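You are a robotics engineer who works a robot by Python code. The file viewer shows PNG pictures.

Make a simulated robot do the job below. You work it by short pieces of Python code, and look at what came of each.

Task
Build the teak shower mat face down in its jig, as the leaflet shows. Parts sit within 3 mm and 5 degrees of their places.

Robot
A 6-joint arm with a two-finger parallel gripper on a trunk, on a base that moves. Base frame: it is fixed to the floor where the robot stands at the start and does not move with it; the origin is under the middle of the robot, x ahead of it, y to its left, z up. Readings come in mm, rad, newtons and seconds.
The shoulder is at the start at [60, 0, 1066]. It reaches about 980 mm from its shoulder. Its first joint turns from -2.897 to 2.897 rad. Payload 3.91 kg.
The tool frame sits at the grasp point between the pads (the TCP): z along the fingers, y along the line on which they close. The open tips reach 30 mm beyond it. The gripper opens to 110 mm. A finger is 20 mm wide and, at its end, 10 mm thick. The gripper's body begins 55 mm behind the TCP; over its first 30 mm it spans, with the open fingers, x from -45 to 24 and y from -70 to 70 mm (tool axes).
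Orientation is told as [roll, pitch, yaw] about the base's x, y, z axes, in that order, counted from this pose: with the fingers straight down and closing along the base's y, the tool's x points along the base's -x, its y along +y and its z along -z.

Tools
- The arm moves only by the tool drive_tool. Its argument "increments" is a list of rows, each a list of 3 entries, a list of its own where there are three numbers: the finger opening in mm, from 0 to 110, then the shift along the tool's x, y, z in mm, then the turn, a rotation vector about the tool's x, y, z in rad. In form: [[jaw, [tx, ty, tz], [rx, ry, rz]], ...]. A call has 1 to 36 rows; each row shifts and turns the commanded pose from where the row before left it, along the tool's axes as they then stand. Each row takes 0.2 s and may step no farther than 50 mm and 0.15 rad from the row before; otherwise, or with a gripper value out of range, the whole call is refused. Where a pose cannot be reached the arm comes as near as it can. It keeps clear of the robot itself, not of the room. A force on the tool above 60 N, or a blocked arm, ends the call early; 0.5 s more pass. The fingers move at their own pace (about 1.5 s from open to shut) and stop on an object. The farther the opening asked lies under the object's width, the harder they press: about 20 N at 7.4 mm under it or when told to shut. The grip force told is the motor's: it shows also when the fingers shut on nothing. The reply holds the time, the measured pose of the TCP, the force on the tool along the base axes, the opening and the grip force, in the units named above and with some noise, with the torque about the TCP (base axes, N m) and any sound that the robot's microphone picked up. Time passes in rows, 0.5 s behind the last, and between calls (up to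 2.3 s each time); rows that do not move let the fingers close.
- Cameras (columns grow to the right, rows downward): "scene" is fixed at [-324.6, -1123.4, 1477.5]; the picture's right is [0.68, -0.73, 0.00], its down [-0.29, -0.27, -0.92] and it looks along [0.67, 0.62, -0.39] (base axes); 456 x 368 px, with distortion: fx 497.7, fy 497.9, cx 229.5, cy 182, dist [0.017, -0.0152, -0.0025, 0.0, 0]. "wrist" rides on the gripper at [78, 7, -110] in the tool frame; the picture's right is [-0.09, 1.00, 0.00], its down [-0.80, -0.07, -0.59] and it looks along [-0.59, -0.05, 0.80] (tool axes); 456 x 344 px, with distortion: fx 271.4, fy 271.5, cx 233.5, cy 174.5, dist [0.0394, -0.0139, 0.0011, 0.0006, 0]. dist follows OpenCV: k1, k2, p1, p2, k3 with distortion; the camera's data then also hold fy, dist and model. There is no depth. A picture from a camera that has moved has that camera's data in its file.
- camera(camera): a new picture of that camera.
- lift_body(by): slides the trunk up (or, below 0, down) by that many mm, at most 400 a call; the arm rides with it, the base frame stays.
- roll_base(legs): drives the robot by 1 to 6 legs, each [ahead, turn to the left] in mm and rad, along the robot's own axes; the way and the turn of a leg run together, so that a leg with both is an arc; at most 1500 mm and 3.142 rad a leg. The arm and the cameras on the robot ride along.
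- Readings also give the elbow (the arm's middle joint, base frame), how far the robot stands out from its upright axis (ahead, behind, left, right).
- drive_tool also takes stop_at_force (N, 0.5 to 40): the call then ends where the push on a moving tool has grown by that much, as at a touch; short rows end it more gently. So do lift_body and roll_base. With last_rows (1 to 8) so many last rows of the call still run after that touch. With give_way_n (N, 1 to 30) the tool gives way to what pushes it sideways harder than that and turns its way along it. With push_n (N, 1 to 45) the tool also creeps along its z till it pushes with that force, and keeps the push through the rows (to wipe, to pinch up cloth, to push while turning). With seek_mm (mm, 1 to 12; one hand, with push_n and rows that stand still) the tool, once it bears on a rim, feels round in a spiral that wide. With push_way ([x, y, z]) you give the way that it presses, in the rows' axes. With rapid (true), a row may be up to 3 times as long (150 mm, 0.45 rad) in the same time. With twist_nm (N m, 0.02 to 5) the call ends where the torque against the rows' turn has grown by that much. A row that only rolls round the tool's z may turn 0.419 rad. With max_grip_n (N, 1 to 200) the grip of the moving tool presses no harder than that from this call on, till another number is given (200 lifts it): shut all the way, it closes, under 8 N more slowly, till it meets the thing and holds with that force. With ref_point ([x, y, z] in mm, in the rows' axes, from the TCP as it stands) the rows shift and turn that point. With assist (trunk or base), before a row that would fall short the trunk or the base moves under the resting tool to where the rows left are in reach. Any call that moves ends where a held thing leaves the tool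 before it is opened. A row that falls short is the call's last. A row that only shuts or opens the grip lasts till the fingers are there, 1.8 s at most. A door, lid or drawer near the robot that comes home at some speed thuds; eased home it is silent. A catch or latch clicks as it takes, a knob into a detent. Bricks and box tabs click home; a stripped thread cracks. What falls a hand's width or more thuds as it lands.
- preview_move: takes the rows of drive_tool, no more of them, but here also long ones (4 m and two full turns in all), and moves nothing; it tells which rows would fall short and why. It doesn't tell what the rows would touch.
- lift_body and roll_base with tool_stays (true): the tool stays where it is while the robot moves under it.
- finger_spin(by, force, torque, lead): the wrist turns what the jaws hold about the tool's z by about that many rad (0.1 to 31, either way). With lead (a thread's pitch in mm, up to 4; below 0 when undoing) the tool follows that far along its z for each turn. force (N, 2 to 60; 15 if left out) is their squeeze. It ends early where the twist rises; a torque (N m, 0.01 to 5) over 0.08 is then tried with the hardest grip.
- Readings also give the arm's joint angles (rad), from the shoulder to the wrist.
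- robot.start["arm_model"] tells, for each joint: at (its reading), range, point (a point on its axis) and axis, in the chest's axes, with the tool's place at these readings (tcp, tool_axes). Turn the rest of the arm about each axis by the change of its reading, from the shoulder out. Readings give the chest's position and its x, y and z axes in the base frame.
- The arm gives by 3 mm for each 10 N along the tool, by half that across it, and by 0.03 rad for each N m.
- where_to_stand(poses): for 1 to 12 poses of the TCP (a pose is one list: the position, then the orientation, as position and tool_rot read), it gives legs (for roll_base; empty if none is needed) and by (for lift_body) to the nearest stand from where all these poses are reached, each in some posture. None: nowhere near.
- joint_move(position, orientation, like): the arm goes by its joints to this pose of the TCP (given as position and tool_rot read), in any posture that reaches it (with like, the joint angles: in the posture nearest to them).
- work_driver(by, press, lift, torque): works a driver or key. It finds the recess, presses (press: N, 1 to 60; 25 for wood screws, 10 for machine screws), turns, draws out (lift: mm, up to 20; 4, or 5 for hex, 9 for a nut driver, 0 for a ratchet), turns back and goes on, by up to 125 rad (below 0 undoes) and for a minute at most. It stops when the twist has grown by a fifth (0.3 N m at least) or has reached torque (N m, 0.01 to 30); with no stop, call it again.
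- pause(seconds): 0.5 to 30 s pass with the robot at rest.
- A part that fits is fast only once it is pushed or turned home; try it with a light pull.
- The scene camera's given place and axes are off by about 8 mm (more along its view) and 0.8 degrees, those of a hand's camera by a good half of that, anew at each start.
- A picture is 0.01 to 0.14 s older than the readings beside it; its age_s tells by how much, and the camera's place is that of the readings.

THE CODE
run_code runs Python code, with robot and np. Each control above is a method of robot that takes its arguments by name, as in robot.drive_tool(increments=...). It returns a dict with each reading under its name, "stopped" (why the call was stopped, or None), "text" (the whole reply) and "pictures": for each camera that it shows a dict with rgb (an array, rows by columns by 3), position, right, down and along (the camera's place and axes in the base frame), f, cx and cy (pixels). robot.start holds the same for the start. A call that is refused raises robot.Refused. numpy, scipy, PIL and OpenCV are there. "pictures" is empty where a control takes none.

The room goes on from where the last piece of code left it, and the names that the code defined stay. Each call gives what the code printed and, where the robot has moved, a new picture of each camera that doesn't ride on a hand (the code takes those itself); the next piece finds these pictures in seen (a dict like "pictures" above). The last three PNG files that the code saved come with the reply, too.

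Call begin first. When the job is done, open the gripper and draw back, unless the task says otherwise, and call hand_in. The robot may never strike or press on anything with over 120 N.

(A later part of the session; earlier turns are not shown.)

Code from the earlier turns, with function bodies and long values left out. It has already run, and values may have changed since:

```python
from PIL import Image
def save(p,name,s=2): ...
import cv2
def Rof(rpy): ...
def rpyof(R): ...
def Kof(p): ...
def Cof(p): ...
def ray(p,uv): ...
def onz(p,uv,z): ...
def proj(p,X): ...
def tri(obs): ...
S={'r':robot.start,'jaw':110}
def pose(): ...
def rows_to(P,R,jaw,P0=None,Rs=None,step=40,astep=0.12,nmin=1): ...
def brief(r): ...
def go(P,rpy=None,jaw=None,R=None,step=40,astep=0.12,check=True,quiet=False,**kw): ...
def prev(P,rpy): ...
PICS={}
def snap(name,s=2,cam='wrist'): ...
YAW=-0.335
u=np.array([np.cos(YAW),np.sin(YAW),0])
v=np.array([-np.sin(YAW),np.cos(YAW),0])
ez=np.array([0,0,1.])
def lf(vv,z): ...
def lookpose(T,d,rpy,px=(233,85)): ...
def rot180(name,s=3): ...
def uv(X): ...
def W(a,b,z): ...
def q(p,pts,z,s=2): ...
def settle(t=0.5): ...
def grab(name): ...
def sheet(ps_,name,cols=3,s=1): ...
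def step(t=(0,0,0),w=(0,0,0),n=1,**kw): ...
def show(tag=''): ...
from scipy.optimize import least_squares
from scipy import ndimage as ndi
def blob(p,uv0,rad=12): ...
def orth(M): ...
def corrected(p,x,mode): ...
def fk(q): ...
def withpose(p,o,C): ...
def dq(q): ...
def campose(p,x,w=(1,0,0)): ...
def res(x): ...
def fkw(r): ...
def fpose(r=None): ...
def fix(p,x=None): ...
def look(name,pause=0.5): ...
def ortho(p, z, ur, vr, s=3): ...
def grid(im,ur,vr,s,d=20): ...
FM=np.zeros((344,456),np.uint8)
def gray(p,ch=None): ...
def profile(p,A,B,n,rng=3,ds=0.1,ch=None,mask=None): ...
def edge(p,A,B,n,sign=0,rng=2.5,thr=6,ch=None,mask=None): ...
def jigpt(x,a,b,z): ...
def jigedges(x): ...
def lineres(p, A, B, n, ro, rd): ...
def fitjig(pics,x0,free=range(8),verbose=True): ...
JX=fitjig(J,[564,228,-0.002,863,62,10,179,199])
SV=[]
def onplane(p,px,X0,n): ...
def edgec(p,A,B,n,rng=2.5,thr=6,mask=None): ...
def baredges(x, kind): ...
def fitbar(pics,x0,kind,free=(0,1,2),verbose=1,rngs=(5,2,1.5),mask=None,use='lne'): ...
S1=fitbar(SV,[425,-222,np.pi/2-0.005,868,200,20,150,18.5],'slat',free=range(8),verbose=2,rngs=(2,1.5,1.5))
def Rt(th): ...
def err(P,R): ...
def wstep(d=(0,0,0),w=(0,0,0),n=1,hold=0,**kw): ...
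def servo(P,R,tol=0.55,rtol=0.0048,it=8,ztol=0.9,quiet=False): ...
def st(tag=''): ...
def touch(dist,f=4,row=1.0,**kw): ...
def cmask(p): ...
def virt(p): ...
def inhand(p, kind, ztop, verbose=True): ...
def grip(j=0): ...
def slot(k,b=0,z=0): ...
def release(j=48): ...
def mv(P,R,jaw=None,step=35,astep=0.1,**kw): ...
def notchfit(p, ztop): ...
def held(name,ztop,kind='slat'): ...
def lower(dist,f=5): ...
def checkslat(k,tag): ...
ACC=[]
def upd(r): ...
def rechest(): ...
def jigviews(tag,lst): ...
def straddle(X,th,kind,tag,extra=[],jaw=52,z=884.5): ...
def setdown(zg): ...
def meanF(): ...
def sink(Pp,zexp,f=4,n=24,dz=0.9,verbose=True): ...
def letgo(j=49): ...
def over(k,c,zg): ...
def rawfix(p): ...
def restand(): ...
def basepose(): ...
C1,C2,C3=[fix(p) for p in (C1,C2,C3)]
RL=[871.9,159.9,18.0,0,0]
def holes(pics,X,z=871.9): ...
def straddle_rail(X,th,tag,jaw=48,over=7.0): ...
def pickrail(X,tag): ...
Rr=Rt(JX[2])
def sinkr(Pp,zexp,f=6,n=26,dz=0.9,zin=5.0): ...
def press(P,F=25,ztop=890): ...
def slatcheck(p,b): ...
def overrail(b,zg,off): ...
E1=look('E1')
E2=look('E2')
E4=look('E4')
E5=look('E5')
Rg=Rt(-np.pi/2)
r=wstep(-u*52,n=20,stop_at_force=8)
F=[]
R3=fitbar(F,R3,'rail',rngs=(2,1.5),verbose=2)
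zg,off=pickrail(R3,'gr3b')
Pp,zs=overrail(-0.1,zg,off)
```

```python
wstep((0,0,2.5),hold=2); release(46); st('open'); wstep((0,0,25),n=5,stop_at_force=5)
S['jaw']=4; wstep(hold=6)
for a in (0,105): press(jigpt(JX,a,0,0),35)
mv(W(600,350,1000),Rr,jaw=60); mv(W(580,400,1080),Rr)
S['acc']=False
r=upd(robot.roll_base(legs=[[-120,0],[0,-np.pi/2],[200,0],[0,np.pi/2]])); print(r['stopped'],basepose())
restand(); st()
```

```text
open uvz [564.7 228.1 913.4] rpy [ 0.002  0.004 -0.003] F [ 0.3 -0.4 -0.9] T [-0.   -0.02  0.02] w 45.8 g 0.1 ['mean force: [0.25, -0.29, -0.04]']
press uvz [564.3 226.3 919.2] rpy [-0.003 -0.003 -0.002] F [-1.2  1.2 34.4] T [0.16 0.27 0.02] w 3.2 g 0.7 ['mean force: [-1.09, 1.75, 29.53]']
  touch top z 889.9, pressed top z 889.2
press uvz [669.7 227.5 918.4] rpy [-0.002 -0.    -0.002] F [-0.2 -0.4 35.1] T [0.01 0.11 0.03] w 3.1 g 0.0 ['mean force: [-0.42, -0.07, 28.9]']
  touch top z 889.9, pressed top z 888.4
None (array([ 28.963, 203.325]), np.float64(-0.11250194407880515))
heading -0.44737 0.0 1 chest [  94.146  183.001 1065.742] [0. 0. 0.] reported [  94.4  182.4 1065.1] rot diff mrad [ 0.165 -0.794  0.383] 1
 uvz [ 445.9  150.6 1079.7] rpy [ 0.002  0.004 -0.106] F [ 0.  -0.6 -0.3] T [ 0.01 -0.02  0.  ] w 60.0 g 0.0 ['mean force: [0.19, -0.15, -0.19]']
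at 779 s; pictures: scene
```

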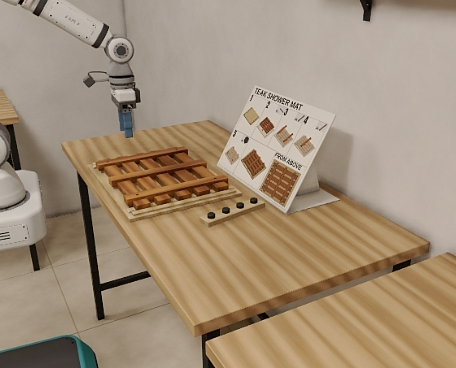

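```python
mv(W(470,228,980),Rr,jaw=4); mv(W(460,228,950),Rr); rechest()
press(jigpt(JX,-105,0,0),35); press(jigpt(JX,-105,150,0),35)
HOLE={}; HV=[]
for key,(a,b) in dict(NL=(-124,150),FL=(124,150),FR=(124,-150),NR=(-124,-150)).items():
    T=jigpt(JX,a+0.4,b,890); obs=[]
    for ya,px in ((0,(233,110)),(-1.571,(233,110))) if key in('NL','FR') else ((-1.571,(233,110)),(0,(233,110))):
        rpy=[0,0,YAW+ya]; P=lookpose(T,180,rpy,px); assert P[2]>935
        mv(P,Rof(rpy),jaw=60); p=look('H'+key+str(round(ya))); HV.append(p); obs.append(p)
    HOLE[key]=[T,obs]
rechest()
for key,(T,obs) in HOLE.items():
    o=[(fix(p),blob(p,proj(p,T)[0],17)[0]) for p in obs]
    print(key,uv(T).round(1),[uv(onz(p,b,889.9))[:2].round(2) for p,b in o],uv(tri(o)[0]).round(1),[round(float(np.sqrt(blob(p,b,17)[1]/np.pi)*2*180/271),1) for p,b in o])
sheet(HV,'sheet.png',4,1)
```

```text
heading -0.44737 0.0 1 chest [  93.792  183.59  1065.199] [0.254 0.684 0.388] reported [  94.3  182.5 1065.1] rot diff mrad [-0.979 -0.393  0.608] 3
press uvz [460.1 228.9 919.4] rpy [ 0.001 -0.002  0.002] F [-2.5  0.6 36.1] T [-0.03  0.21 -0.06] w 4.9 g 0.1 ['mean force: [-1.67, 0.5, 29.42]']
  touch top z 890.1, pressed top z 889.4
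press uvz [461.9 378.6 919.3] rpy [-0.    -0.002 -0.008] F [-1.7 -1.9 34.3] T [-0.09  0.2  -0.01] w 4.8 g 0.0 ['mean force: [-1.89, -0.83, 29.31]']
  touch top z 890.0, pressed top z 889.3
heading -0.44742 5e-05 2 chest [  93.746  183.309 1065.332] [0.961 0.57  0.587] reported [  94.207  182.941 1065.407] rot diff mrad [-0.336  0.016  0.417] 27
NL [440.5 378.6 890. ] [array([440.05, 378.68]), array([440.67, 379.  ])] [440.6 378.6 888.8] [9.0, 9.2]
FL [688.5 378.  890. ] [array([688.72, 378.68]), array([687.39, 378.07])] [688.5 377.8 887.5] [9.5, 8.9]
FR [687.7  78.  890. ] [array([687.76,  77.52]), array([687.81,  77.47])] [687.8  77.5 889.9] [9.2, 9.1]
NR [439.7  78.6 890. ] [array([439.94,  78.54]), array([440.04,  77.8 ])] [440.1  78.  889.2] [9.3, 9.1]
at 820 s; pictures: scene, sheet.png
```

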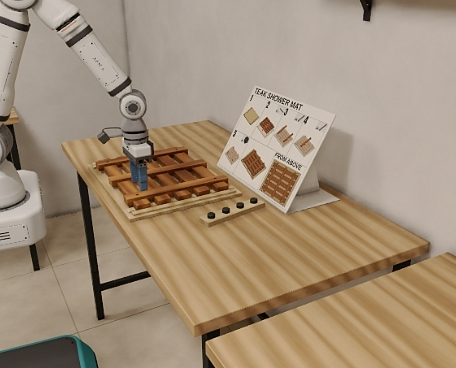

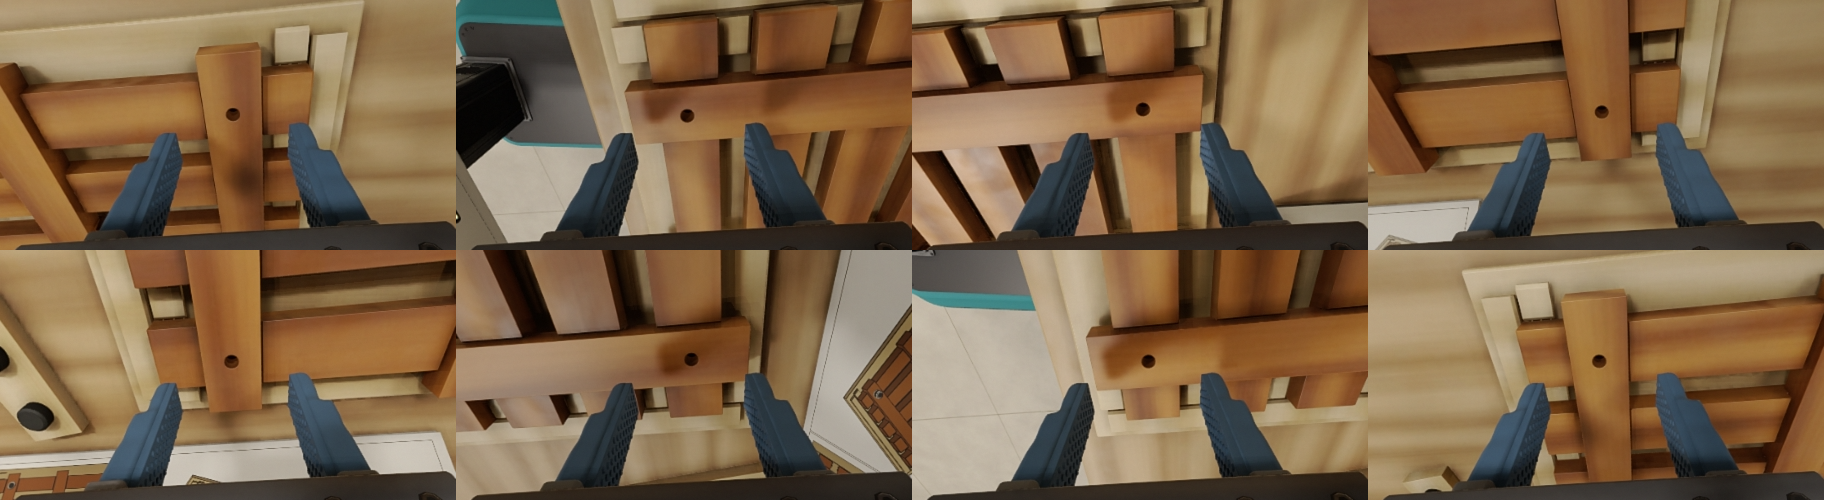

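```python
FV=[]
mv(W(520,0,980),Rr,jaw=90)
for i,(T,rpy,d,px) in enumerate(((W(605,-102,870),[0,0,YAW],190,(233,80)),(W(700,-86,870),[0,0,YAW],200,(233,130)),(W(680,-90,870),[0,0,YAW-1.4],200,(233,80)),(W(605,-102,870),[0,0,YAW-1.4],190,(233,80)),(W(605,-102,865),[0,-0.55,YAW-1.4],215,(233,175)))):
    P=lookpose(T,d,rpy,px); print(uv(P)); 
    if i==4: P=lookpose(W(582,-105,865),215,[0,-0.55,YAW+1.0],px); rpy=[0,-0.55,YAW+1.0]; print(uv(P)); mv(W(540,-170,980),Rt(0))
    assert P[2]>905
    mv(P,Rof(rpy)); FV.append(look('fv%d'%i))
sheet(FV[:4],'sheet.png',2,2); Image.fromarray(FV[4]['rgb'][100:230,120:360]).resize((1200,650),Image.LANCZOS).save('x.png')
```

```text
[ 626.85  -103.614  941.437]
[687.11  -84.545 937.957]
[ 681.9   -108.846  950.987]
[ 607.123 -123.807  941.437]
[596.873 -27.279 892.518]
[ 537.521 -165.589  892.518]
Traceback (most recent call last):
  File "code76", line 6, in <module>
    assert P[2]>905
           ^^^^^^^^
AssertionError
at 833 s; pictures: scene
```

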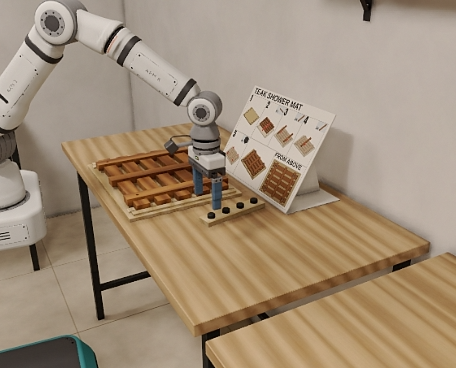

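```python
rpy=[0,-0.5,YAW+1.0]; P=lookpose(W(582,-105,865),235,rpy,(233,160)); print(uv(P)); assert P[2]>905
mv(W(520,-200,970),Rof(rpy)); mv(P,Rof(rpy),step=20); FV.append(look('fv4'))
sheet(FV[:4],'sheet.png',2,2); Image.fromarray(FV[4]['rgb'][100:230,120:360]).resize((1200,650),Image.LANCZOS).save('x.png')
```

```text
[ 531.481 -174.688  916.246]
at 837 s; pictures: scene, sheet.png, x.png
```

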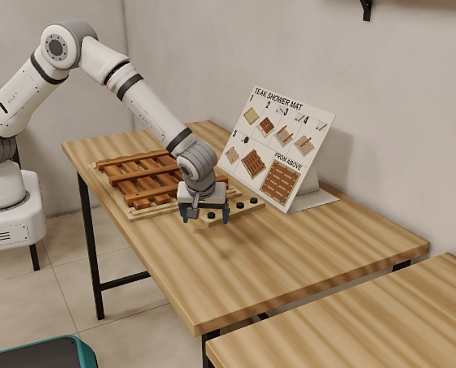

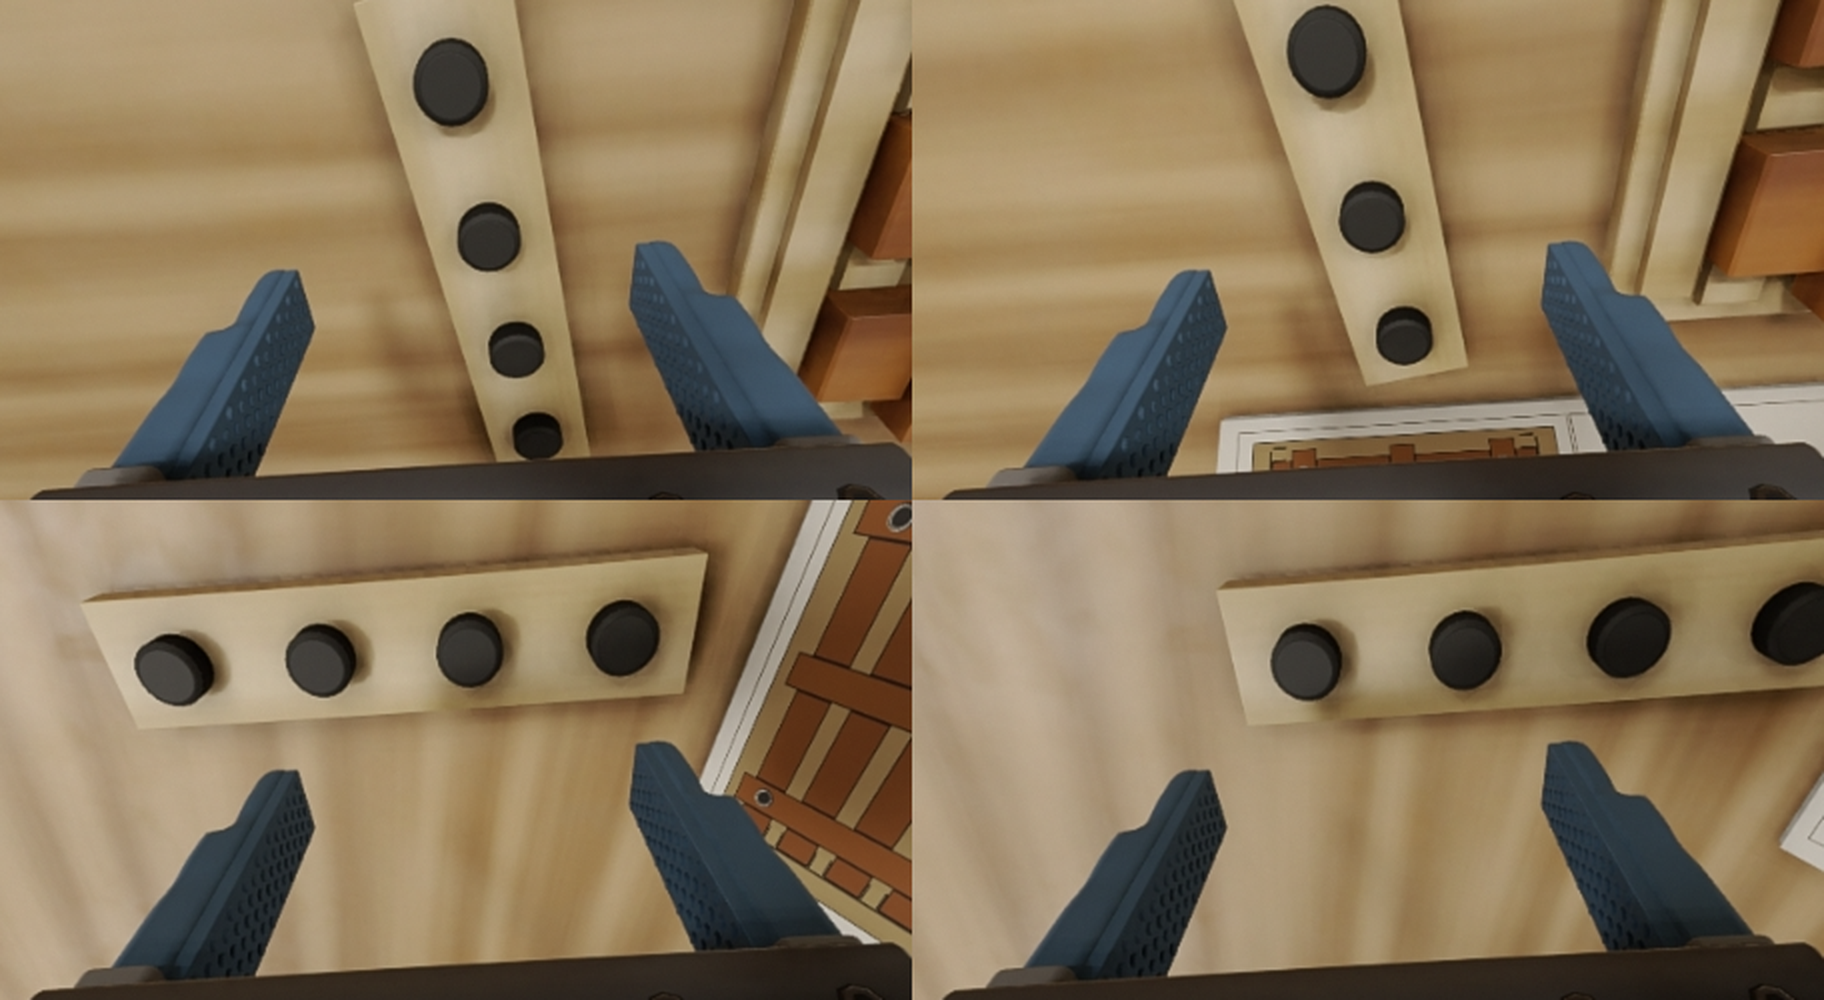

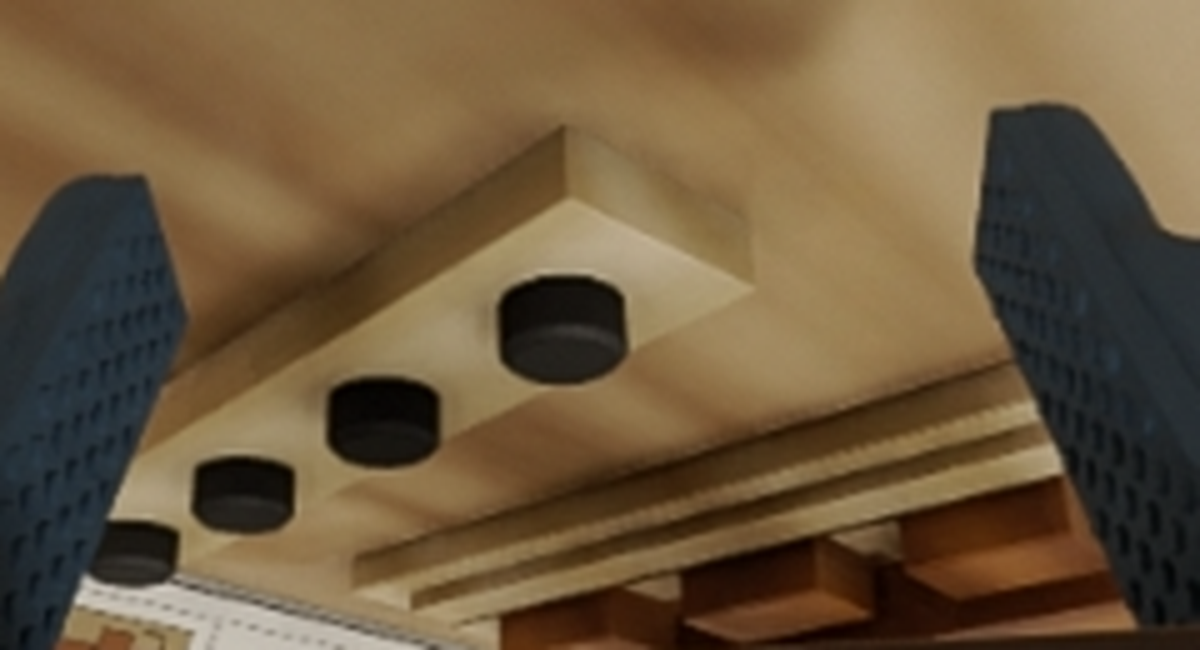

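```python
mv(W(520,-200,970),Rof(rpy),step=20); mv(W(560,-130,970),Rt(0.16),jaw=40)
TH=np.linspace(0,2*np.pi,24,endpoint=False); DIRS=np.stack([np.cos(TH),np.sin(TH)],1)
def footsil(p,c0,rad=32):
    g=p['rgb'][...,0].astype('f4'); x,y=np.round(c0).astype(int)
    if not(8<x<448 and 8<y<225): return None
    U=6; x0,y0=max(0,x-rad),max(0,y-rad); w=cv2.resize(g[y0:y+rad,x0:x+rad],None,fx=U,fy=U,interpolation=cv2.INTER_CUBIC)
    fg=w[(y-y0)*U,(x-x0)*U]
    if fg>80: return None
    lab,n=ndi.label(w<95); m=lab==lab[(y-y0)*U,(x-x0)*U]
    if m[0].any() or m[-1].any() or m[:,0].any() or m[:,-1].any(): return None
    yy,xx=np.nonzero(m); pts=np.stack([(xx+.5)/U-.5+x0,(yy+.5)/U-.5+y0],1); return (pts@DIRS.T).max(0)
CA=np.linspace(0,2*np.pi,60,endpoint=False); CIR=np.stack([np.cos(CA),np.sin(CA),0*CA],1)
def footmodel(p,c,R,z0,z1,ch=1.5):
    C=W(c[0],c[1],0); X=np.vstack([C+CIR*R+ez*z0,C+CIR*R+ez*(z1-ch),C+CIR*(R-ch)+ez*z1]); return (proj(p,X)@DIRS.T).max(0)
FT=np.array([[582,-105],[631,-97],[681,-89],[730,-81.]])
ob=[]
for ip,p in enumerate(FV):
    for j in range(4):
        s_=footsil(p,proj(p,W(*FT[j],869))[0])
        if s_ is not None: ob.append((ip,j,s_))
print([(a,b) for a,b,_ in ob])
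def res(x): return np.concatenate([footmodel(FV[ip],x[2*j:2*j+2],*x[8:11])-s_ for ip,j,s_ in ob])
s=least_squares(res,np.r_[FT.ravel(),11,863,873],loss='soft_l1'); print(s.x,np.sqrt(np.mean(s.fun**2))); FT=s.x[:8].reshape(4,2); FS=s.x[8:]; print(np.diff(FT,axis=0))
```

```text
[(0, 0), (0, 1), (0, 2), (1, 1), (1, 2), (1, 3), (2, 0), (2, 1), (2, 2), (2, 3), (3, 0), (3, 1), (3, 2), (4, 0), (4, 1), (4, 2)]
[ 583.402 -103.23   632.643  -95.367  681.988  -87.551  731.633  -79.761   11.124  864.29   874.079] 0.8317026750314285
[[49.241  7.863]
 [49.345  7.816]
 [49.645  7.79 ]]
at 841 s; pictures: scene
```

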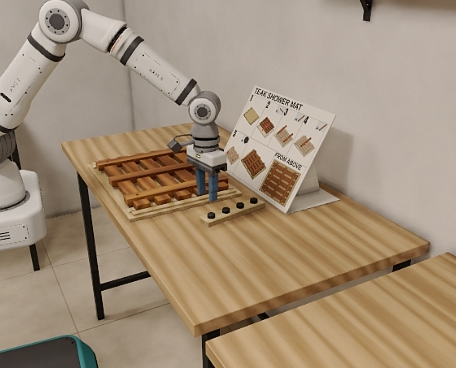

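```python
def footrel(p,dz):
    # foot centre in the hand (lateral, along toward the camera); dz = foot bottom minus TCP z
    q_=virt(p); s_=footsil(q_,proj(q_,W(0,0,dz+5))[0],40)
    if s_ is None: return None
    s=least_squares(lambda x: footmodel(q_,x,FS[0],dz,dz+FS[2]-FS[1])-s_,[0,0.]); return s.x,np.sqrt(np.mean(s.fun**2))
def footarc(p,dz):
    q_=virt(p); o=[]
    e=edge(q_,W(-2,11,dz),W(2,11,dz),v,1,rng=3,ch=(1,0,0),mask=np.zeros_like(FM)); o.append(None if e is None else round(float(e[0]),2))
    e=edge(q_,W(-2,-10.4,dz+9.8),W(2,-10.4,dz+9.8),-v,1,rng=3,ch=(1,0,0),mask=np.zeros_like(FM)); o.append(None if e is None else round(-float(e[0]),2))
    return o
def pickfoot(j):
    Pg=W(*FT[j],896)
    mv(Pg+ez*50,Rr,jaw=40); mv(Pg+ez*17,Rr,step=15); servo(Pg+ez*17,Rr,tol=0.9,it=4)
    p=look('pf'); print('hover',footrel(p,FS[1]-fpose()[0][2]))
    r=wstep((0,0,-15),n=6,stop_at_force=6); assert not r['stopped']
    servo(Pg,Rr,tol=0.6,ztol=0.6,it=8); st(); p=look('pf0'); dz=FS[1]-fpose()[0][2]; print('straddle',footrel(p,dz),footarc(p,dz))
    grip(0); st('shut'); dz=FS[1]-fpose()[0][2]; p1=look('pf1'); print('shut',footarc(p1,dz))
    for k in range(2): r=wstep((0,0,3),n=3,hold=2,stop_at_force=12); st('up')
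    r=wstep((0,0,14),n=7,hold=2,stop_at_force=12); st('up'); wstep((0,0,25),n=3,hold=2); st()
    p2=look('pf2'); print('held',footarc(p2,dz))
    Image.fromarray(np.hstack([q_['rgb'][90:230,150:320] for q_ in (p,p1,p2)])).resize((1530,420),Image.LANCZOS).save('x.png'); return dz
dz=pickfoot(0)
```

```text
servo it 1 err uvz [-0.56  0.38 -0.3 ] rot mrad [ 2.3 -1.4  4.3]
hover (array([-0.04 ,  1.035]), np.float64(0.258235707006194))
servo it 1 err uvz [-0.2   0.14  0.11] rot mrad [ 2.3 -1.3  3. ]
 uvz [ 583.6 -103.4  895.9] rpy [-0.002  0.001 -0.005] F [ 0.   0.2 -0.1] T [ 0.03  0.02 -0.02] w 40.2 g 0.1 []
straddle (array([0.68 , 0.622]), np.float64(0.7819229263123151)) [0.8, 1.1]
shut uvz [ 583.6 -103.6  895.5] rpy [ 0.006 -0.001 -0.006] F [-0.6 -0.3 -1.3] T [ 0.01 -0.01  0.  ] w 20.7 g 20.3 ['mean force: [-0.03, -0.04, 0.0]']
shut [1.2, 1.7]
up uvz [ 583.2 -104.3  899.5] rpy [ 0.005 -0.003 -0.007] F [-0.3  0.1 -0.6] T [ 0.01 -0.06 -0.02] w 20.7 g 19.5 ['mean force: [-0.12, -0.1, -0.18]']
up uvz [ 583.7 -103.2  903.3] rpy [ 0.005 -0.002 -0.006] F [ 0.  -0.3  0.4] T [ 0.01  0.01 -0.01] w 20.7 g 19.6 ['mean force: [0.11, -0.22, 0.28]']
up uvz [ 582.7 -104.3  916.9] rpy [ 0.005 -0.002 -0.006] F [-0.2 -0.4  0.3] T [-0.02  0.    0.03] w 20.7 g 20.2 ['mean force: [-0.08, -0.28, 0.14]']
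 uvz [ 581.7 -104.1  940.5] rpy [ 0.005 -0.002 -0.006] F [ 0.4 -0.4  0.5] T [-0.01 -0.   -0.02] w 20.7 g 20.3 ['mean force: [0.07, 0.08, -0.11]']
held [1.2, 1.8]
at 855 s; pictures: scene, x.png
```

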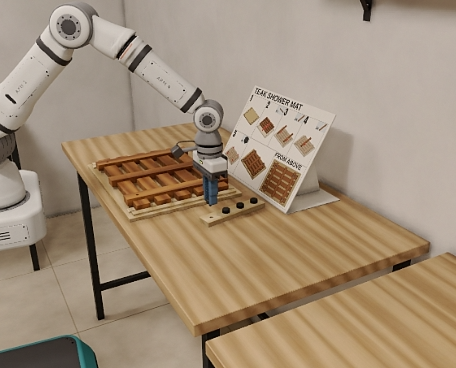

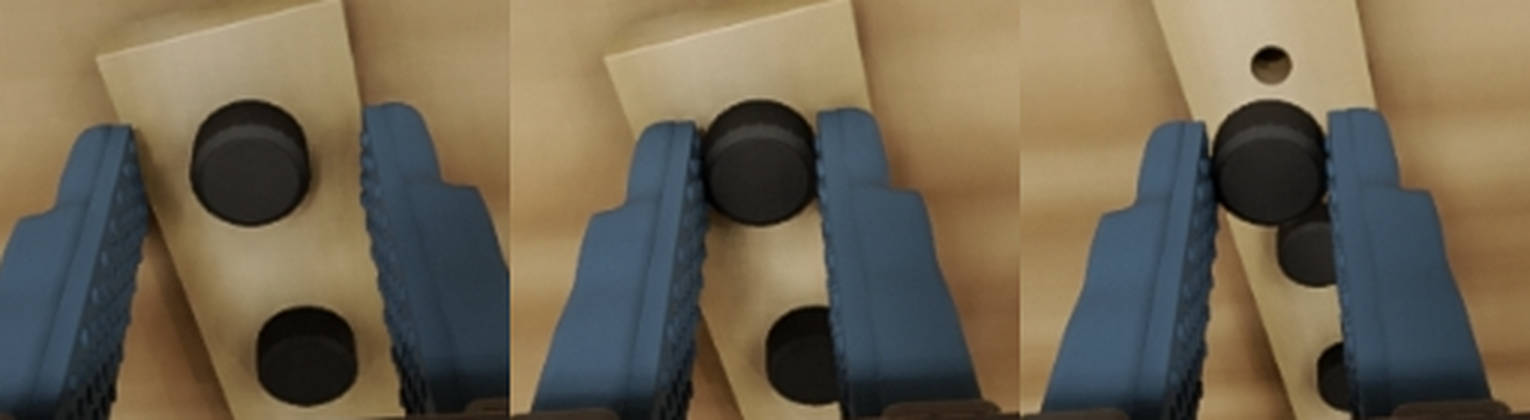

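```python
HP=dict(NL=(440.4,378.8),FL=(688.2,378.3),FR=(687.8,77.5),NR=(440.0,78.2)); ZR=889.9
def pegpt(c,L):
    P,R=fpose(); return P+R@np.array([c,0,L])
def hoverfoot(key,c,dz):
    H=W(*HP[key],ZR); zs=ZR-dz; Pp=H*[1,1,0]-Rr[:,0]*c
    P=fpose()[0]; mv(np.array([P[0],P[1],975]),Rr); mv(Pp+ez*975,Rr,step=30); mv(Pp+ez*(zs+42),Rr,step=15)
    p=look('hf'); b=blob(p,proj(p,H)[0],12); print('hole seen at',None if b is None else uv(onz(p,b[0],ZR))[:2].round(2),HP[key],'held',footarc(p,dz))
    Image.fromarray(p['rgb'][60:230,130:340]).resize((840,680),Image.LANCZOS).save('x.png')
    mv(Pp+ez*(zs+18),Rr,step=8); servo(Pp+ez*(zs+17),Rr,tol=0.5,ztol=1.5,it=10); st(); return H,zs
def sinkf(H,c,dz,zs,f=5,n=30):
    for k in range(n):
        P=fpose()[0]; e=H-pegpt(c,-dz+8); e[2]=0; ne=np.linalg.norm(e); inside=P[2]<zs+6
        d=e*0.55 if (ne>0.45 and not inside) else e*0
        wstep(d-ez*(1.0 if (ne<0.9 or inside) else 0),hold=3); st('%d h=%.1f e=%s'%(k,fpose()[0][2]-zs,uv(H-pegpt(c,-dz+8))[:2].round(1)))
        if meanF()[2]>f: break
    return fpose()[0][2]-zs
c=0.6; H,zs=hoverfoot('NR',c,dz); d=sinkf(H,c,dz,zs)
```

```text
hole seen at [440.12  78.1 ] (440.0, 78.2) held [1.2, 1.8]
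servo it 3 err uvz [-0.28 -0.12 -0.92] rot mrad [ 3.3 -1.3  2.7]
 uvz [440.9  78.3 939. ] rpy [-0.003  0.001 -0.005] F [-0.8  0.4 -0.5] T [ 0.01 -0.01  0.  ] w 20.7 g 19.8 []
0 h=16.3 e=[0.8 0.2] uvz [439.9  78.1 937.3] rpy [-0.003  0.003 -0.005] F [-0.6 -0.2  0.8] T [0.01 0.01 0.  ] w 20.7 g 20.2 ['mean force: [0.15, 0.45, 0.27]']
1 h=14.9 e=[-1. -1.] uvz [441.7  79.3 936. ] rpy [-0.003  0.001 -0.004] F [-0.3 -0.  -0.3] T [0.01 0.03 0.03] w 20.7 g 20.3 ['mean force: [0.12, 0.07, -0.22]']
2 h=14.9 e=[-1. -1.] uvz [441.7  79.3 936. ] rpy [-0.003  0.001 -0.004] F [-0.2 -0.2  0.3] T [-0.02 -0.02  0.01] w 20.7 g 19.8 ['mean force: [-0.03, -0.15, 0.05]']
3 h=15.3 e=[ 0.9 -0.1] uvz [439.7  78.4 936.4] rpy [-0.003  0.001 -0.005] F [-1.2 -0.1 -0.3] T [ 0.01 -0.01  0.  ] w 20.7 g 20.0 ['mean force: [-0.49, 0.46, -0.48]']
4 h=15.2 e=[-0.3  0.4] uvz [441.   77.9 936.3] rpy [-0.003  0.001 -0.005] F [-0.3 -0.  -0.5] T [ 0.   -0.01  0.02] w 20.7 g 19.7 ['mean force: [-0.26, -0.57, -0.33]']
5 h=13.5 e=[-0.3  0.3] uvz [441.   78.  934.6] rpy [-0.003  0.001 -0.005] F [-0.6 -0.2 -0.3] T [0.02 0.01 0.01] w 20.7 g 20.0 ['mean force: [0.3, -0.22, -0.09]']
6 h=14.0 e=[-0.1 -0.3] uvz [440.7  78.6 935. ] rpy [-0.003  0.001 -0.004] F [-1.3  0.4 -0.6] T [-0.05  0.02  0.  ] w 20.7 g 20.1 ['mean force: [0.09, 0.09, -0.34]']
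7 h=12.5 e=[-0.1 -0.3] uvz [440.7  78.6 933.6] rpy [-0.003  0.001 -0.004] F [0.  0.9 0.2] T [-0.01 -0.    0.03] w 20.7 g 20.3 ['mean force: [0.29, -0.01, -0.07]']
8 h=10.9 e=[0.2 0.7] uvz [440.5  77.6 932. ] rpy [-0.003  0.001 -0.005] F [ 0.6 -0.8 -0.1] T [-0.03  0.01  0.03] w 20.7 g 19.8 ['mean force: [0.07, -0.27, 0.08]']
9 h=9.1 e=[0. 1.] uvz [440.6  77.4 930.2] rpy [-0.003  0.001 -0.005] F [ 0.4 -0.2 -0.6] T [0.02 0.02 0.01] w 20.7 g 19.8 ['mean force: [0.02, 0.2, -0.35]']
10 h=9.4 e=[-0.2 -0.5] uvz [440.8  78.8 930.5] rpy [-0.003  0.001 -0.005] F [0.4 0.  0.2] T [-0.06 -0.   -0.02] w 20.7 g 20.0 ['mean force: [0.21, 0.3, -0.27]']
11 h=7.6 e=[ 1.  -0.6] uvz [439.6  78.9 928.7] rpy [-0.003  0.001 -0.005] F [1.1 0.1 0.6] T [-0.02 -0.01 -0.01] w 20.7 g 20.0 ['mean force: [0.7, -0.68, 1.29]']
12 h=9.0 e=[ 0.4 -1. ] uvz [440.2  79.3 930.1] rpy [-0.003  0.001 -0.005] F [-0.4 -0.4 -0.1] T [-0.02 -0.04  0.02] w 20.7 g 20.1 ['mean force: [0.18, -0.3, -0.72]']
13 h=9.0 e=[-0.1  0.4] uvz [440.7  77.9 930. ] rpy [-0.003  0.001 -0.005] F [-0.7  0.6 -0.3] T [ 0.03 -0.03 -0.04] w 20.7 g 20.4 ['mean force: [0.05, 0.53, -0.06]']
14 h=9.0 e=[-0.1  0.2] uvz [440.8  78.1 930. ] rpy [-0.003  0.001 -0.006] F [0.1 0.6 0.7] T [0.01 0.   0.02] w 20.7 g 19.2 ['mean force: [0.2, 0.24, 0.11]']
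15 h=7.9 e=[0.9 0.7] uvz [439.7  77.5 928.9] rpy [-0.002 -0.001 -0.005] F [2.2 1.5 0.8] T [ 0.06 -0.06 -0.02] w 20.7 g 19.6 ['mean force: [1.85, 0.77, 0.34]']
16 h=6.7 e=[0.9 0.8] uvz [439.7  77.4 927.8] rpy [ 0.    -0.    -0.006] F [1.6 2.7 0.5] T [ 0.09 -0.08  0.01] w 20.7 g 20.5 ['mean force: [2.34, 1.58, 1.73]']
17 h=6.7 e=[0.9 0.7] uvz [439.9  77.6 927.8] rpy [-0.002  0.004 -0.005] F [0.2 0.6 0. ] T [0.02 0.02 0.  ] w 20.7 g 19.7 ['mean force: [-0.25, 1.18, -0.52]']
18 h=6.9 e=[-1.1  0.4] uvz [441.9  77.9 928. ] rpy [-0.002  0.004 -0.006] F [-2.1  0.1  0.4] T [0.   0.05 0.02] w 20.7 g 19.9 ['mean force: [-0.96, 0.3, -0.14]']
19 h=7.9 e=[-0.4 -0.5] uvz [441.1  78.8 929. ] rpy [-0.002  0.003 -0.003] F [-0.1  0.4 -0.8] T [0.04 0.   0.02] w 20.7 g 20.0 ['mean force: [0.26, 0.07, 0.0]']
20 h=6.3 e=[-0.5 -0.3] uvz [441.3  78.6 927.4] rpy [-0.002  0.003 -0.005] F [ 0.2  0.3 -0.1] T [-0.02  0.03  0.  ] w 20.7 g 20.0 ['mean force: [0.35, -0.1, -0.11]']
21 h=6.4 e=[-0.5 -0.3] uvz [441.3  78.6 927.5] rpy [-0.002  0.003 -0.003] F [-0.2 -0.1 -0.5] T [0.03 0.02 0.02] w 20.7 g 19.9 ['mean force: [-0.21, 0.39, 0.15]']
22 h=4.8 e=[-0.3 -0.7] uvz [441.1  78.9 925.9] rpy [-0.002  0.004 -0.005] F [ 0.3 -0.1 -0.6] T [ 0.    0.   -0.01] w 20.7 g 20.4 ['mean force: [0.14, -0.02, 0.19]']
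23 h=3.8 e=[-0.8 -0.3] uvz [441.5  78.5 924.9] rpy [-0.002  0.003 -0.005] F [-1.2 -0.3 -0.2] T [ 0.02 -0.    0.03] w 20.7 g 20.2 ['mean force: [0.23, 0.03, -0.12]']
24 h=2.0 e=[-0.1 -0.7] uvz [440.9  79.  923.1] rpy [-0.002  0.003 -0.005] F [0.3 0.4 0. ] T [ 0.    0.   -0.01] w 20.7 g 20.0 ['mean force: [-0.12, -0.19, 0.04]']
25 h=0.8 e=[ 0.1 -0. ] uvz [440.6  78.3 921.9] rpy [-0.002  0.003 -0.004] F [ 0.2  0.1 -0.1] T [-0.01 -0.01 -0.01] w 20.7 g 19.6 ['mean force: [0.41, 0.05, 0.04]']
26 h=1.0 e=[-0.7  0.1] uvz [441.3  78.1 922.1] rpy [ 0.001  0.    -0.006] F [0.8 1.1 2.5] T [ 0.06 -0.11 -0.02] w 20.7 g 19.5 ['mean force: [0.52, 0.36, 3.42]', 'heard: snap']
27 h=0.6 e=[-0.3  0.3] uvz [441.   77.8 921.7] rpy [ 0.002  0.001 -0.006] F [0.7 2.2 5.8] T [ 0.11 -0.07  0.  ] w 20.7 g 20.3 ['mean force: [1.59, 1.9, 6.42]']
at 887 s; pictures: scene, x.png
```

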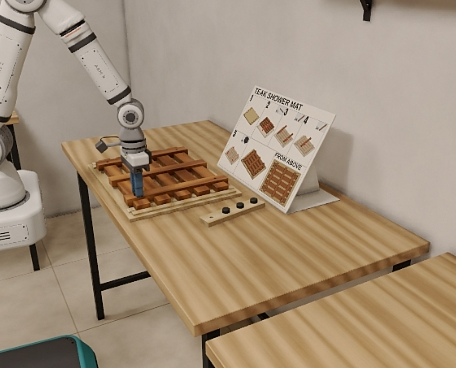

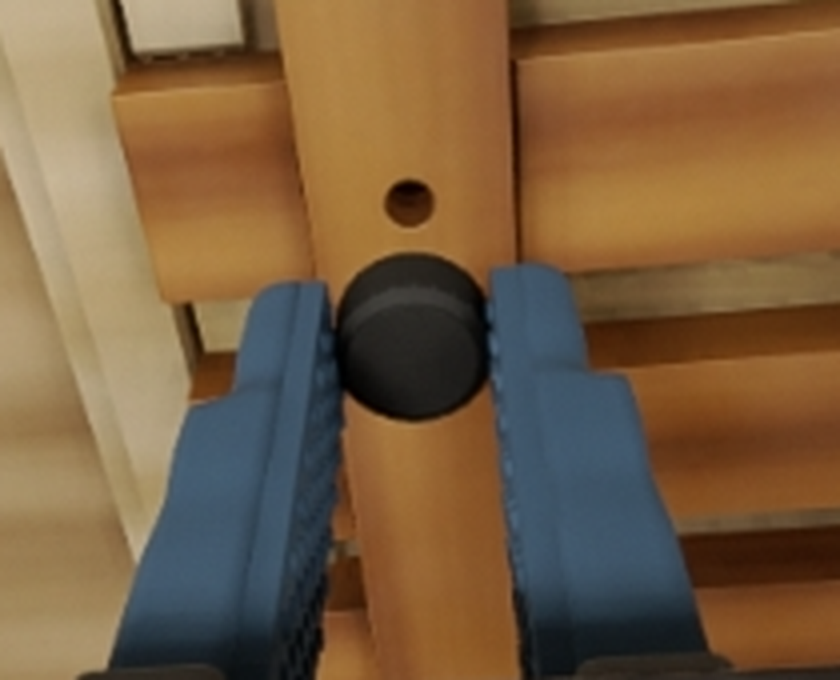

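```python
print([ (r['t'],l) for r in ACC for l in r['text'].split('\n') if 'heard' in l])
HEARD=[]
def upd(r):
    S['r']=r
    for l in r['text'].split('\n'):
        if 'heard' in l: HEARD.append((r['t'],l)); print('   >>',r['t'],l)
    if 'joint angles' in r and S.get('acc'): ACC.append(r)
    return r
r=upd(robot.drive_tool(increments=[[0,[0,0,0],[0,0,0]]]*6,push_n=15)); st('push'); print(fpose()[0][2]-zs)
for k in range(12):
    wstep((0,0,0.8),hold=4); st('h=%.1f'%(fpose()[0][2]-zs))
    if meanF()[2]<-3.5 or fpose()[0][2]-zs>2.6: break
print(footarc(look('pull'),dz))
```

```text
[(885.7, 'heard: snap')]
push uvz [441.1  77.8 921.2] rpy [ 0.     0.002 -0.005] F [-1.5  0.2 16.9] T [-0.01  0.07 -0.01] w 20.7 g 20.1 ['mean force: [1.35, 2.42, 13.72]']
0.10149266093833376
h=0.1 uvz [441.2  78.  921.2] rpy [-0.002  0.003 -0.005] F [-1.2 -0.4 13.7] T [ 0.04  0.04 -0.01] w 20.7 g 20.1 ['mean force: [-0.84, 0.39, 13.94]']
h=0.6 uvz [441.4  78.  921.6] rpy [-0.003  0.001 -0.005] F [-1.3  0.1 11. ] T [-0.01  0.02 -0.01] w 20.7 g 19.8 ['mean force: [-0.86, 0.54, 10.9]']
h=0.6 uvz [441.4  78.  921.6] rpy [-0.003  0.001 -0.005] F [-1.5 -0.4 10.9] T [0.01 0.03 0.01] w 20.7 g 20.2 ['mean force: [-0.57, 0.27, 10.95]']
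h=0.8 uvz [441.1  77.9 921.8] rpy [-0.001 -0.002 -0.006] F [2.4 1.  8.3] T [ 0.07 -0.03 -0.01] w 20.7 g 20.3 ['mean force: [2.82, 1.01, 7.99]']
h=0.8 uvz [441.   77.8 921.8] rpy [-0.002 -0.002 -0.003] F [2.4 1.7 4.7] T [ 0.07 -0.05 -0.01] w 20.7 g 20.2 ['mean force: [2.37, 0.86, 5.35]']
h=0.5 uvz [440.2  77.5 921.6] rpy [-0.     0.001 -0.005] F [2.  1.9 2.9] T [ 0.04 -0.09  0.02] w 20.7 g 20.2 ['mean force: [2.87, 0.65, 3.14]']
h=0.5 uvz [440.2  77.5 921.6] rpy [-0.     0.001 -0.005] F [2.6 1.6 3.4] T [ 0.03 -0.06  0.04] w 20.7 g 19.6 ['mean force: [2.56, 0.75, 2.74]']
h=0.8 uvz [440.6  77.4 921.8] rpy [-0.     0.001 -0.005] F [2.2 1.6 0.4] T [ 0.03 -0.09 -0.02] w 20.7 g 20.2 ['mean force: [1.81, -0.56, 0.91]']
h=0.9 uvz [440.2  77.8 922. ] rpy [ 0.003  0.003 -0.006] F [ 1.9  2.5 -1.6] T [ 0.08 -0.08 -0.02] w 20.7 g 20.1 ['mean force: [2.92, 1.44, -0.9]']
h=2.5 uvz [440.5  77.6 923.6] rpy [-0.002  0.004 -0.006] F [ 0.6  1.1 -1.4] T [0.02 0.03 0.01] w 20.7 g 20.1 ['mean force: [0.96, -0.2, -1.01]']
h=2.5 uvz [440.5  77.6 923.6] rpy [-0.002  0.004 -0.005] F [ 0.2  1.5 -0.9] T [0.01 0.04 0.01] w 20.7 g 20.4 ['mean force: [0.38, -0.07, -0.98]']
h=4.1 uvz [440.7  78.2 925.2] rpy [-0.002  0.004 -0.005] F [ 0.8 -0.1 -1.6] T [0.02 0.07 0.  ] w 20.7 g 20.4 ['mean force: [0.49, 0.41, -0.86]']
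[1.2, 1.8]
at 902 s; pictures: scene
```

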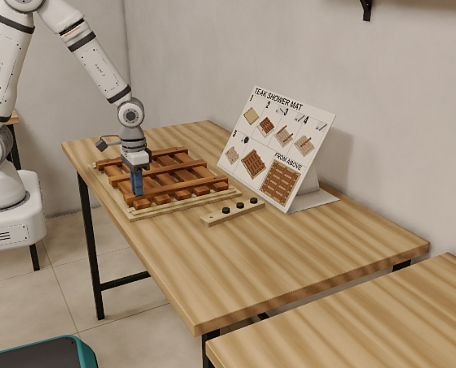

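```python
for k in range(12):
    wstep((0,0,-0.9),hold=3)
    if meanF()[2]>4: break
r=upd(robot.drive_tool(increments=[[0,[0,0,0],[0,0,0]]]*6,push_n=18)); st('push h=%.1f'%(fpose()[0][2]-zs))
def unload():
    for k in range(10):
        f=meanF()[2] if 'mean force' in S['r'] and k else S['r']['ft_force'][2]
        if f<4.5: break
        wstep((0,0,min(3,(f-2.5)*0.27)),hold=3)
    st('unloaded')
unload(); release(36); st('open'); r=wstep((0,0,20),n=5,stop_at_force=5); wstep((0,0,25),n=2); st()
f3=F[3]
for nm,b in (('notch',0),('tooth',31),('notch',62),('tooth',-31),('notch',-62)):
    A=jigpt(R3,b-6,18,860);B=jigpt(R3,b+6,18,860); ss,g=profile(f3,A,B,ez,rng=15,ds=1,ch=(0,1,0)); print(nm,' '.join('%d:%d'%(860+a,x) for a,x in zip(ss,g)))
for nm,b in (('notch',150),('top',110)):
    A=jigpt(S1,b-8,-19.95,860);B=jigpt(S1,b+8,-19.95,860); ss,g=profile(SV[4],A,B,ez,rng=14,ds=1,ch=(0,1,0)); print('slat',nm,' '.join('%d:%d'%(860+a,x) for a,x in zip(ss,g)))
```

```text
push h=-0.3 uvz [441.5  77.4 920.8] rpy [-0.002 -0.    -0.005] F [-1.   0.8 15.9] T [ 0.01  0.04 -0.01] w 20.7 g 20.0 ['mean force: [-0.89, 1.0, 15.28]']
unloaded uvz [440.8  77.5 921.1] rpy [ 0.     0.    -0.006] F [1.  2.9 3.2] T [ 0.09 -0.   -0.07] w 20.7 g 19.5 ['mean force: [2.11, 2.82, 2.9]']
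open uvz [440.9  77.6 921. ] rpy [-0.003  0.001 -0.007] F [0.5 0.1 0.7] T [ 0.03 -0.01 -0.01] w 35.5 g 0.1 ['mean force: [-0.14, -0.1, -0.1]']
 uvz [439.2  78.4 967.3] rpy [-0.002  0.001 -0.007] F [-0.6 -0.2 -0.2] T [-0.01 -0.01  0.04] w 35.5 g 0.1 []
notch 845:83 846:82 847:81 848:80 849:80 850:80 851:79 852:79 853:79 854:79 855:80 856:77 857:69 858:60 859:52 860:48 861:47 862:47 863:47 864:46 865:46 866:46 867:46 868:46 869:48 870:53 871:62 872:73 873:80 874:80 875:76
tooth 845:82 846:82 847:83 848:84 849:83 850:77 851:66 852:54 853:46 854:43 855:43 856:44 857:45 858:45 859:46 860:46 861:46 862:47 863:47 864:48 865:47 866:46 867:46 868:45 869:47 870:53 871:64 872:73 873:77 874:74 875:70
notch 845:82 846:81 847:80 848:78 849:77 850:77 851:76 852:76 853:76 854:76 855:75 856:72 857:67 858:60 859:54 860:52 861:52 862:52 863:52 864:50 865:48 866:48 867:48 868:48 869:48 870:52 871:62 872:74 873:81 874:78 875:72
tooth 845:86 846:86 847:87 848:88 849:88 850:84 851:73 852:59 853:47 854:41 855:39 856:40 857:41 858:43 859:44 860:45 861:45 862:44 863:44 864:45 865:46 866:47 867:47 868:47 869:48 870:54 871:67 872:81 873:89 874:88 875:81
notch 845:91 846:90 847:89 848:88 849:88 850:87 851:87 852:87 853:87 854:87 855:87 856:85 857:79 858:68 859:57 860:49 861:45 862:46 863:49 864:51 865:51 866:51 867:51 868:51 869:53 870:59 871:70 872:81 873:88 874:88 875:84
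slat notch 846:12 847:8 848:5 849:5 850:7 851:9 852:11 853:11 854:12 855:12 856:13 857:13 858:15 859:16 860:15 861:15 862:28 863:61 864:101 865:122 866:124 867:119 868:117 869:117 870:117 871:118 872:118 873:118 874:117
slat top 846:6 847:5 848:4 849:3 850:3 851:5 852:7 853:7 854:8 855:8 856:9 857:8 858:8 859:9 860:11 861:13 862:14 863:15 864:16 865:17 866:17 867:15 868:14 869:32 870:79 871:128 872:147 873:144 874:144
at 917 s; pictures: scene
```

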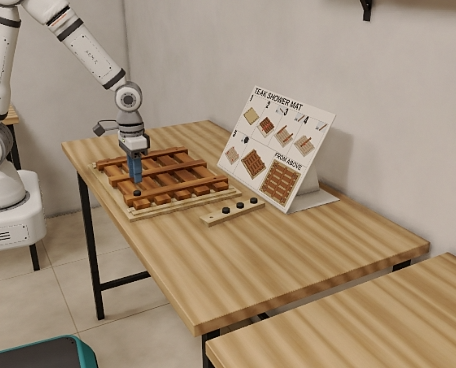

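```python
mv(W(520,0,975),Rr,jaw=40)
dz=pickfoot(1)
def cfrom(p,dz):
    a=footarc(p,dz); return a[0]-0.6
c=cfrom(PICS['pf2'],dz); print('c',c)
H,zs=hoverfoot('NL',c,dz); d=sinkf(H,c,dz,zs,n=40)
```

```text
servo it 2 err uvz [-0.49  0.33  0.01] rot mrad [1.1 1.  3.3]
hover (array([0.688, 0.839]), np.float64(0.4723058785033))
servo it 3 err uvz [ 0.07 -0.04 -0.08] rot mrad [ 0.5 -0.1  3.3]
 uvz [632.6 -95.3 896.1] rpy [-0.001  0.    -0.006] F [ 0.3 -1.2 -1.2] T [0.02 0.03 0.01] w 39.6 g 0.1 []
straddle (array([0.898, 0.444]), np.float64(0.7858210119244448)) [0.6, 1.0]
shut uvz [633.  -95.6 896. ] rpy [-0.001 -0.001 -0.006] F [ 1.3  0.3 -0.4] T [ 0.03 -0.02 -0.01] w 20.3 g 20.4 ['mean force: [0.11, -0.14, -0.11]']
shut [0.6, 1.0]
up uvz [633.  -95.9 899.4] rpy [-0.001 -0.001 -0.006] F [ 0.9 -0.4 -0.2] T [-0.01 -0.    0.02] w 20.3 g 19.1 ['mean force: [0.2, 0.85, -0.34]']
up uvz [632.6 -96.4 901.3] rpy [-0.001  0.    -0.006] F [-0.1  0.2  0. ] T [-0.03 -0.02 -0.02] w 20.3 g 19.4 ['mean force: [-0.28, 0.13, 0.01]']
up uvz [632.  -96.1 915.8] rpy [-0.001 -0.001 -0.006] F [ 0.2  0.5 -0.4] T [-0.02 -0.02  0.01] w 20.3 g 20.4 ['mean force: [-0.19, -0.11, -0.17]']
 uvz [631.7 -95.1 940.9] rpy [-0.001 -0.001 -0.006] F [-0.3 -0.1 -0.7] T [-0.03  0.01  0.  ] w 20.3 g 19.8 ['mean force: [-0.18, 0.17, 0.4]']
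held [0.5, 1.1]
c -0.09999999999999998
hole seen at [440.75 378.87] (440.4, 378.8) held [0.6, 1.0]
servo it 4 err uvz [-0.34  0.23 -0.6 ] rot mrad [ 1.1 -1.8  3.5]
 uvz [440.6 378.6 939.2] rpy [-0.001  0.002 -0.006] F [-0.5  0.3  0.1] T [-0.04  0.04  0.02] w 20.3 g 20.0 []
0 h=16.1 e=[0.3 0.1] uvz [440.1 378.8 937.8] rpy [-0.002  0.004 -0.006] F [ 1.2 -0.8 -0.2] T [ 0.02 -0.03  0.01] w 20.3 g 20.0 ['mean force: [-0.07, -0.42, -0.04]']
1 h=15.1 e=[-0.   0.4] uvz [440.4 378.5 936.8] rpy [-0.001  0.002 -0.006] F [-0.2 -0.1  0.1] T [-0.    0.03 -0.02] w 20.3 g 19.6 ['mean force: [-0.16, -0.39, -0.17]']
2 h=14.6 e=[0.2 0.6] uvz [440.1 378.3 936.3] rpy [-0.001  0.002 -0.007] F [ 0.2 -0.3 -1. ] T [-0.01 -0.    0.01] w 20.3 g 20.3 ['mean force: [-0.03, -0.49, -0.12]']
3 h=13.2 e=[-0.3 -0.1] uvz [440.7 378.9 934.8] rpy [-0.002  0.003 -0.006] F [-0.4  0.4 -0.1] T [0.02 0.01 0.  ] w 20.3 g 19.9 ['mean force: [0.12, 0.0, 0.0]']
4 h=12.9 e=[-1.2  0.3] uvz [441.6 378.6 934.5] rpy [-0.002  0.003 -0.006] F [-0.8  0.8  0. ] T [-0.01 -0.    0.  ] w 20.3 g 19.7 ['mean force: [-0.2, -0.03, -0.09]']
5 h=12.5 e=[0.8 0.7] uvz [439.6 378.1 934.2] rpy [-0.002  0.003 -0.006] F [0.3 0.2 0.8] T [-0.02  0.    0.05] w 20.3 g 19.9 ['mean force: [-0.06, 0.22, -0.44]']
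6 h=12.7 e=[ 0.2 -0.6] uvz [440.2 379.5 934.4] rpy [-0.002  0.003 -0.006] F [ 0.1  0.8 -0.6] T [-0.   -0.02  0.02] w 20.3 g 19.6 ['mean force: [-0.19, -0.11, -0.18]']
7 h=11.2 e=[-0.3 -0.4] uvz [440.7 379.2 932.9] rpy [-0.002  0.004 -0.006] F [ 0.  -0.4 -0.4] T [0. 0. 0.] w 20.3 g 20.2 ['mean force: [0.01, 0.03, -0.11]']
8 h=11.3 e=[ 0.5 -0.3] uvz [439.9 379.2 932.9] rpy [-0.002  0.004 -0.006] F [0.  0.  0.1] T [-0.04 -0.    0.  ] w 20.3 g 19.6 ['mean force: [0.01, -0.2, -0.38]']
9 h=9.3 e=[ 0.7 -0.3] uvz [439.7 379.2 930.9] rpy [-0.002  0.004 -0.006] F [0.2 0.3 0.5] T [-0.    0.04  0.01] w 20.3 g 19.6 ['mean force: [0.28, 0.04, 0.0]']
10 h=8.2 e=[-0.9  1.1] uvz [441.3 377.7 929.8] rpy [-0.001  0.002 -0.006] F [ 0.9  0.2 -0.1] T [-0.01 -0.04  0.03] w 20.3 g 19.7 ['mean force: [0.05, 0.26, -0.01]']
11 h=8.0 e=[0.  0.7] uvz [440.3 378.2 929.7] rpy [-0.002  0.    -0.006] F [ 1.2 -0.1  0.5] T [ 0.01 -0.08  0.01] w 20.3 g 19.8 ['mean force: [1.36, -0.75, 0.14]']
12 h=7.1 e=[0.1 0.3] uvz [440.3 378.6 928.8] rpy [-0.003  0.    -0.005] F [ 1.1 -1.9 -0.7] T [-0.07 -0.09  0.04] w 20.3 g 20.0 ['mean force: [1.15, -0.35, 0.75]']
13 h=6.9 e=[0.4 0. ] uvz [440.2 378.8 928.5] rpy [-0.     0.005 -0.005] F [ 2.4 -1.9  0.3] T [ 0.   -0.06 -0.03] w 20.3 g 20.3 ['mean force: [1.68, -1.9, 0.69]']
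14 h=5.3 e=[ 0.1 -0. ] uvz [440.5 378.8 926.9] rpy [ 0.001  0.009 -0.005] F [-0.5  0.   0.7] T [ 0.02  0.02 -0.01] w 20.3 g 20.2 ['mean force: [-0.08, 0.24, -0.44]']
15 h=4.0 e=[-0.1 -0.4] uvz [440.7 379.1 925.6] rpy [ 0.001  0.009 -0.005] F [0.4 0.1 0.4] T [-0.01 -0.    0.02] w 20.3 g 19.7 ['mean force: [-0.06, 0.02, -0.18]']
16 h=3.7 e=[0.2 0. ] uvz [440.4 378.8 925.3] rpy [-0.     0.008 -0.005] F [ 0.5 -1.1  0.5] T [ 0.   -0.03  0.02] w 20.3 g 20.2 ['mean force: [1.28, -1.07, 0.53]']
17 h=3.0 e=[-0.5 -0.2] uvz [441.1 379.  924.6] rpy [ 0.001  0.007 -0.005] F [-0.1  0.5 -0.2] T [ 0.03 -0.01 -0.01] w 20.3 g 19.5 ['mean force: [0.31, -0.73, 0.49]']
18 h=1.3 e=[ 0.5 -0.1] uvz [440.2 378.8 923. ] rpy [ 0.001  0.009 -0.006] F [ 0.2 -0.6 -0.1] T [-0.04 -0.01 -0.02] w 20.3 g 20.5 ['mean force: [0.12, 0.33, -0.05]']
19 h=1.6 e=[-0.1 -0.4] uvz [440.7 379.1 923.3] rpy [ 0.001  0.007 -0.006] F [-0.6 -0.2 -0.8] T [-0.02  0.   -0.01] w 20.3 g 19.9 ['mean force: [0.0, -0.17, -0.03]']
   >> 963.4 heard: snap
20 h=-0.1 e=[-0.7  0.5] uvz [441.3 378.3 921.6] rpy [-0.002  0.007 -0.006] F [-1.6 -2.   0.8] T [-0.04 -0.01  0.01] w 20.3 g 20.8 ['mean force: [-1.48, -1.76, 1.25]', 'heard: snap']
21 h=-0.3 e=[-1.2  0.3] uvz [441.8 378.6 921.4] rpy [-0.002  0.007 -0.006] F [-1.4 -2.9  4.1] T [-0.06 -0.01 -0.04] w 20.3 g 20.2 ['mean force: [-2.84, -2.32, 3.59]']
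22 h=-0.3 e=[-1.3 -0.1] uvz [441.8 378.9 921.4] rpy [ 0.001  0.007 -0.005] F [-1.2 -1.2  6.1] T [-0.04 -0.    0.01] w 20.3 g 19.8 ['mean force: [-0.98, -0.6, 6.44]']
at 965 s; pictures: scene, x.png
```

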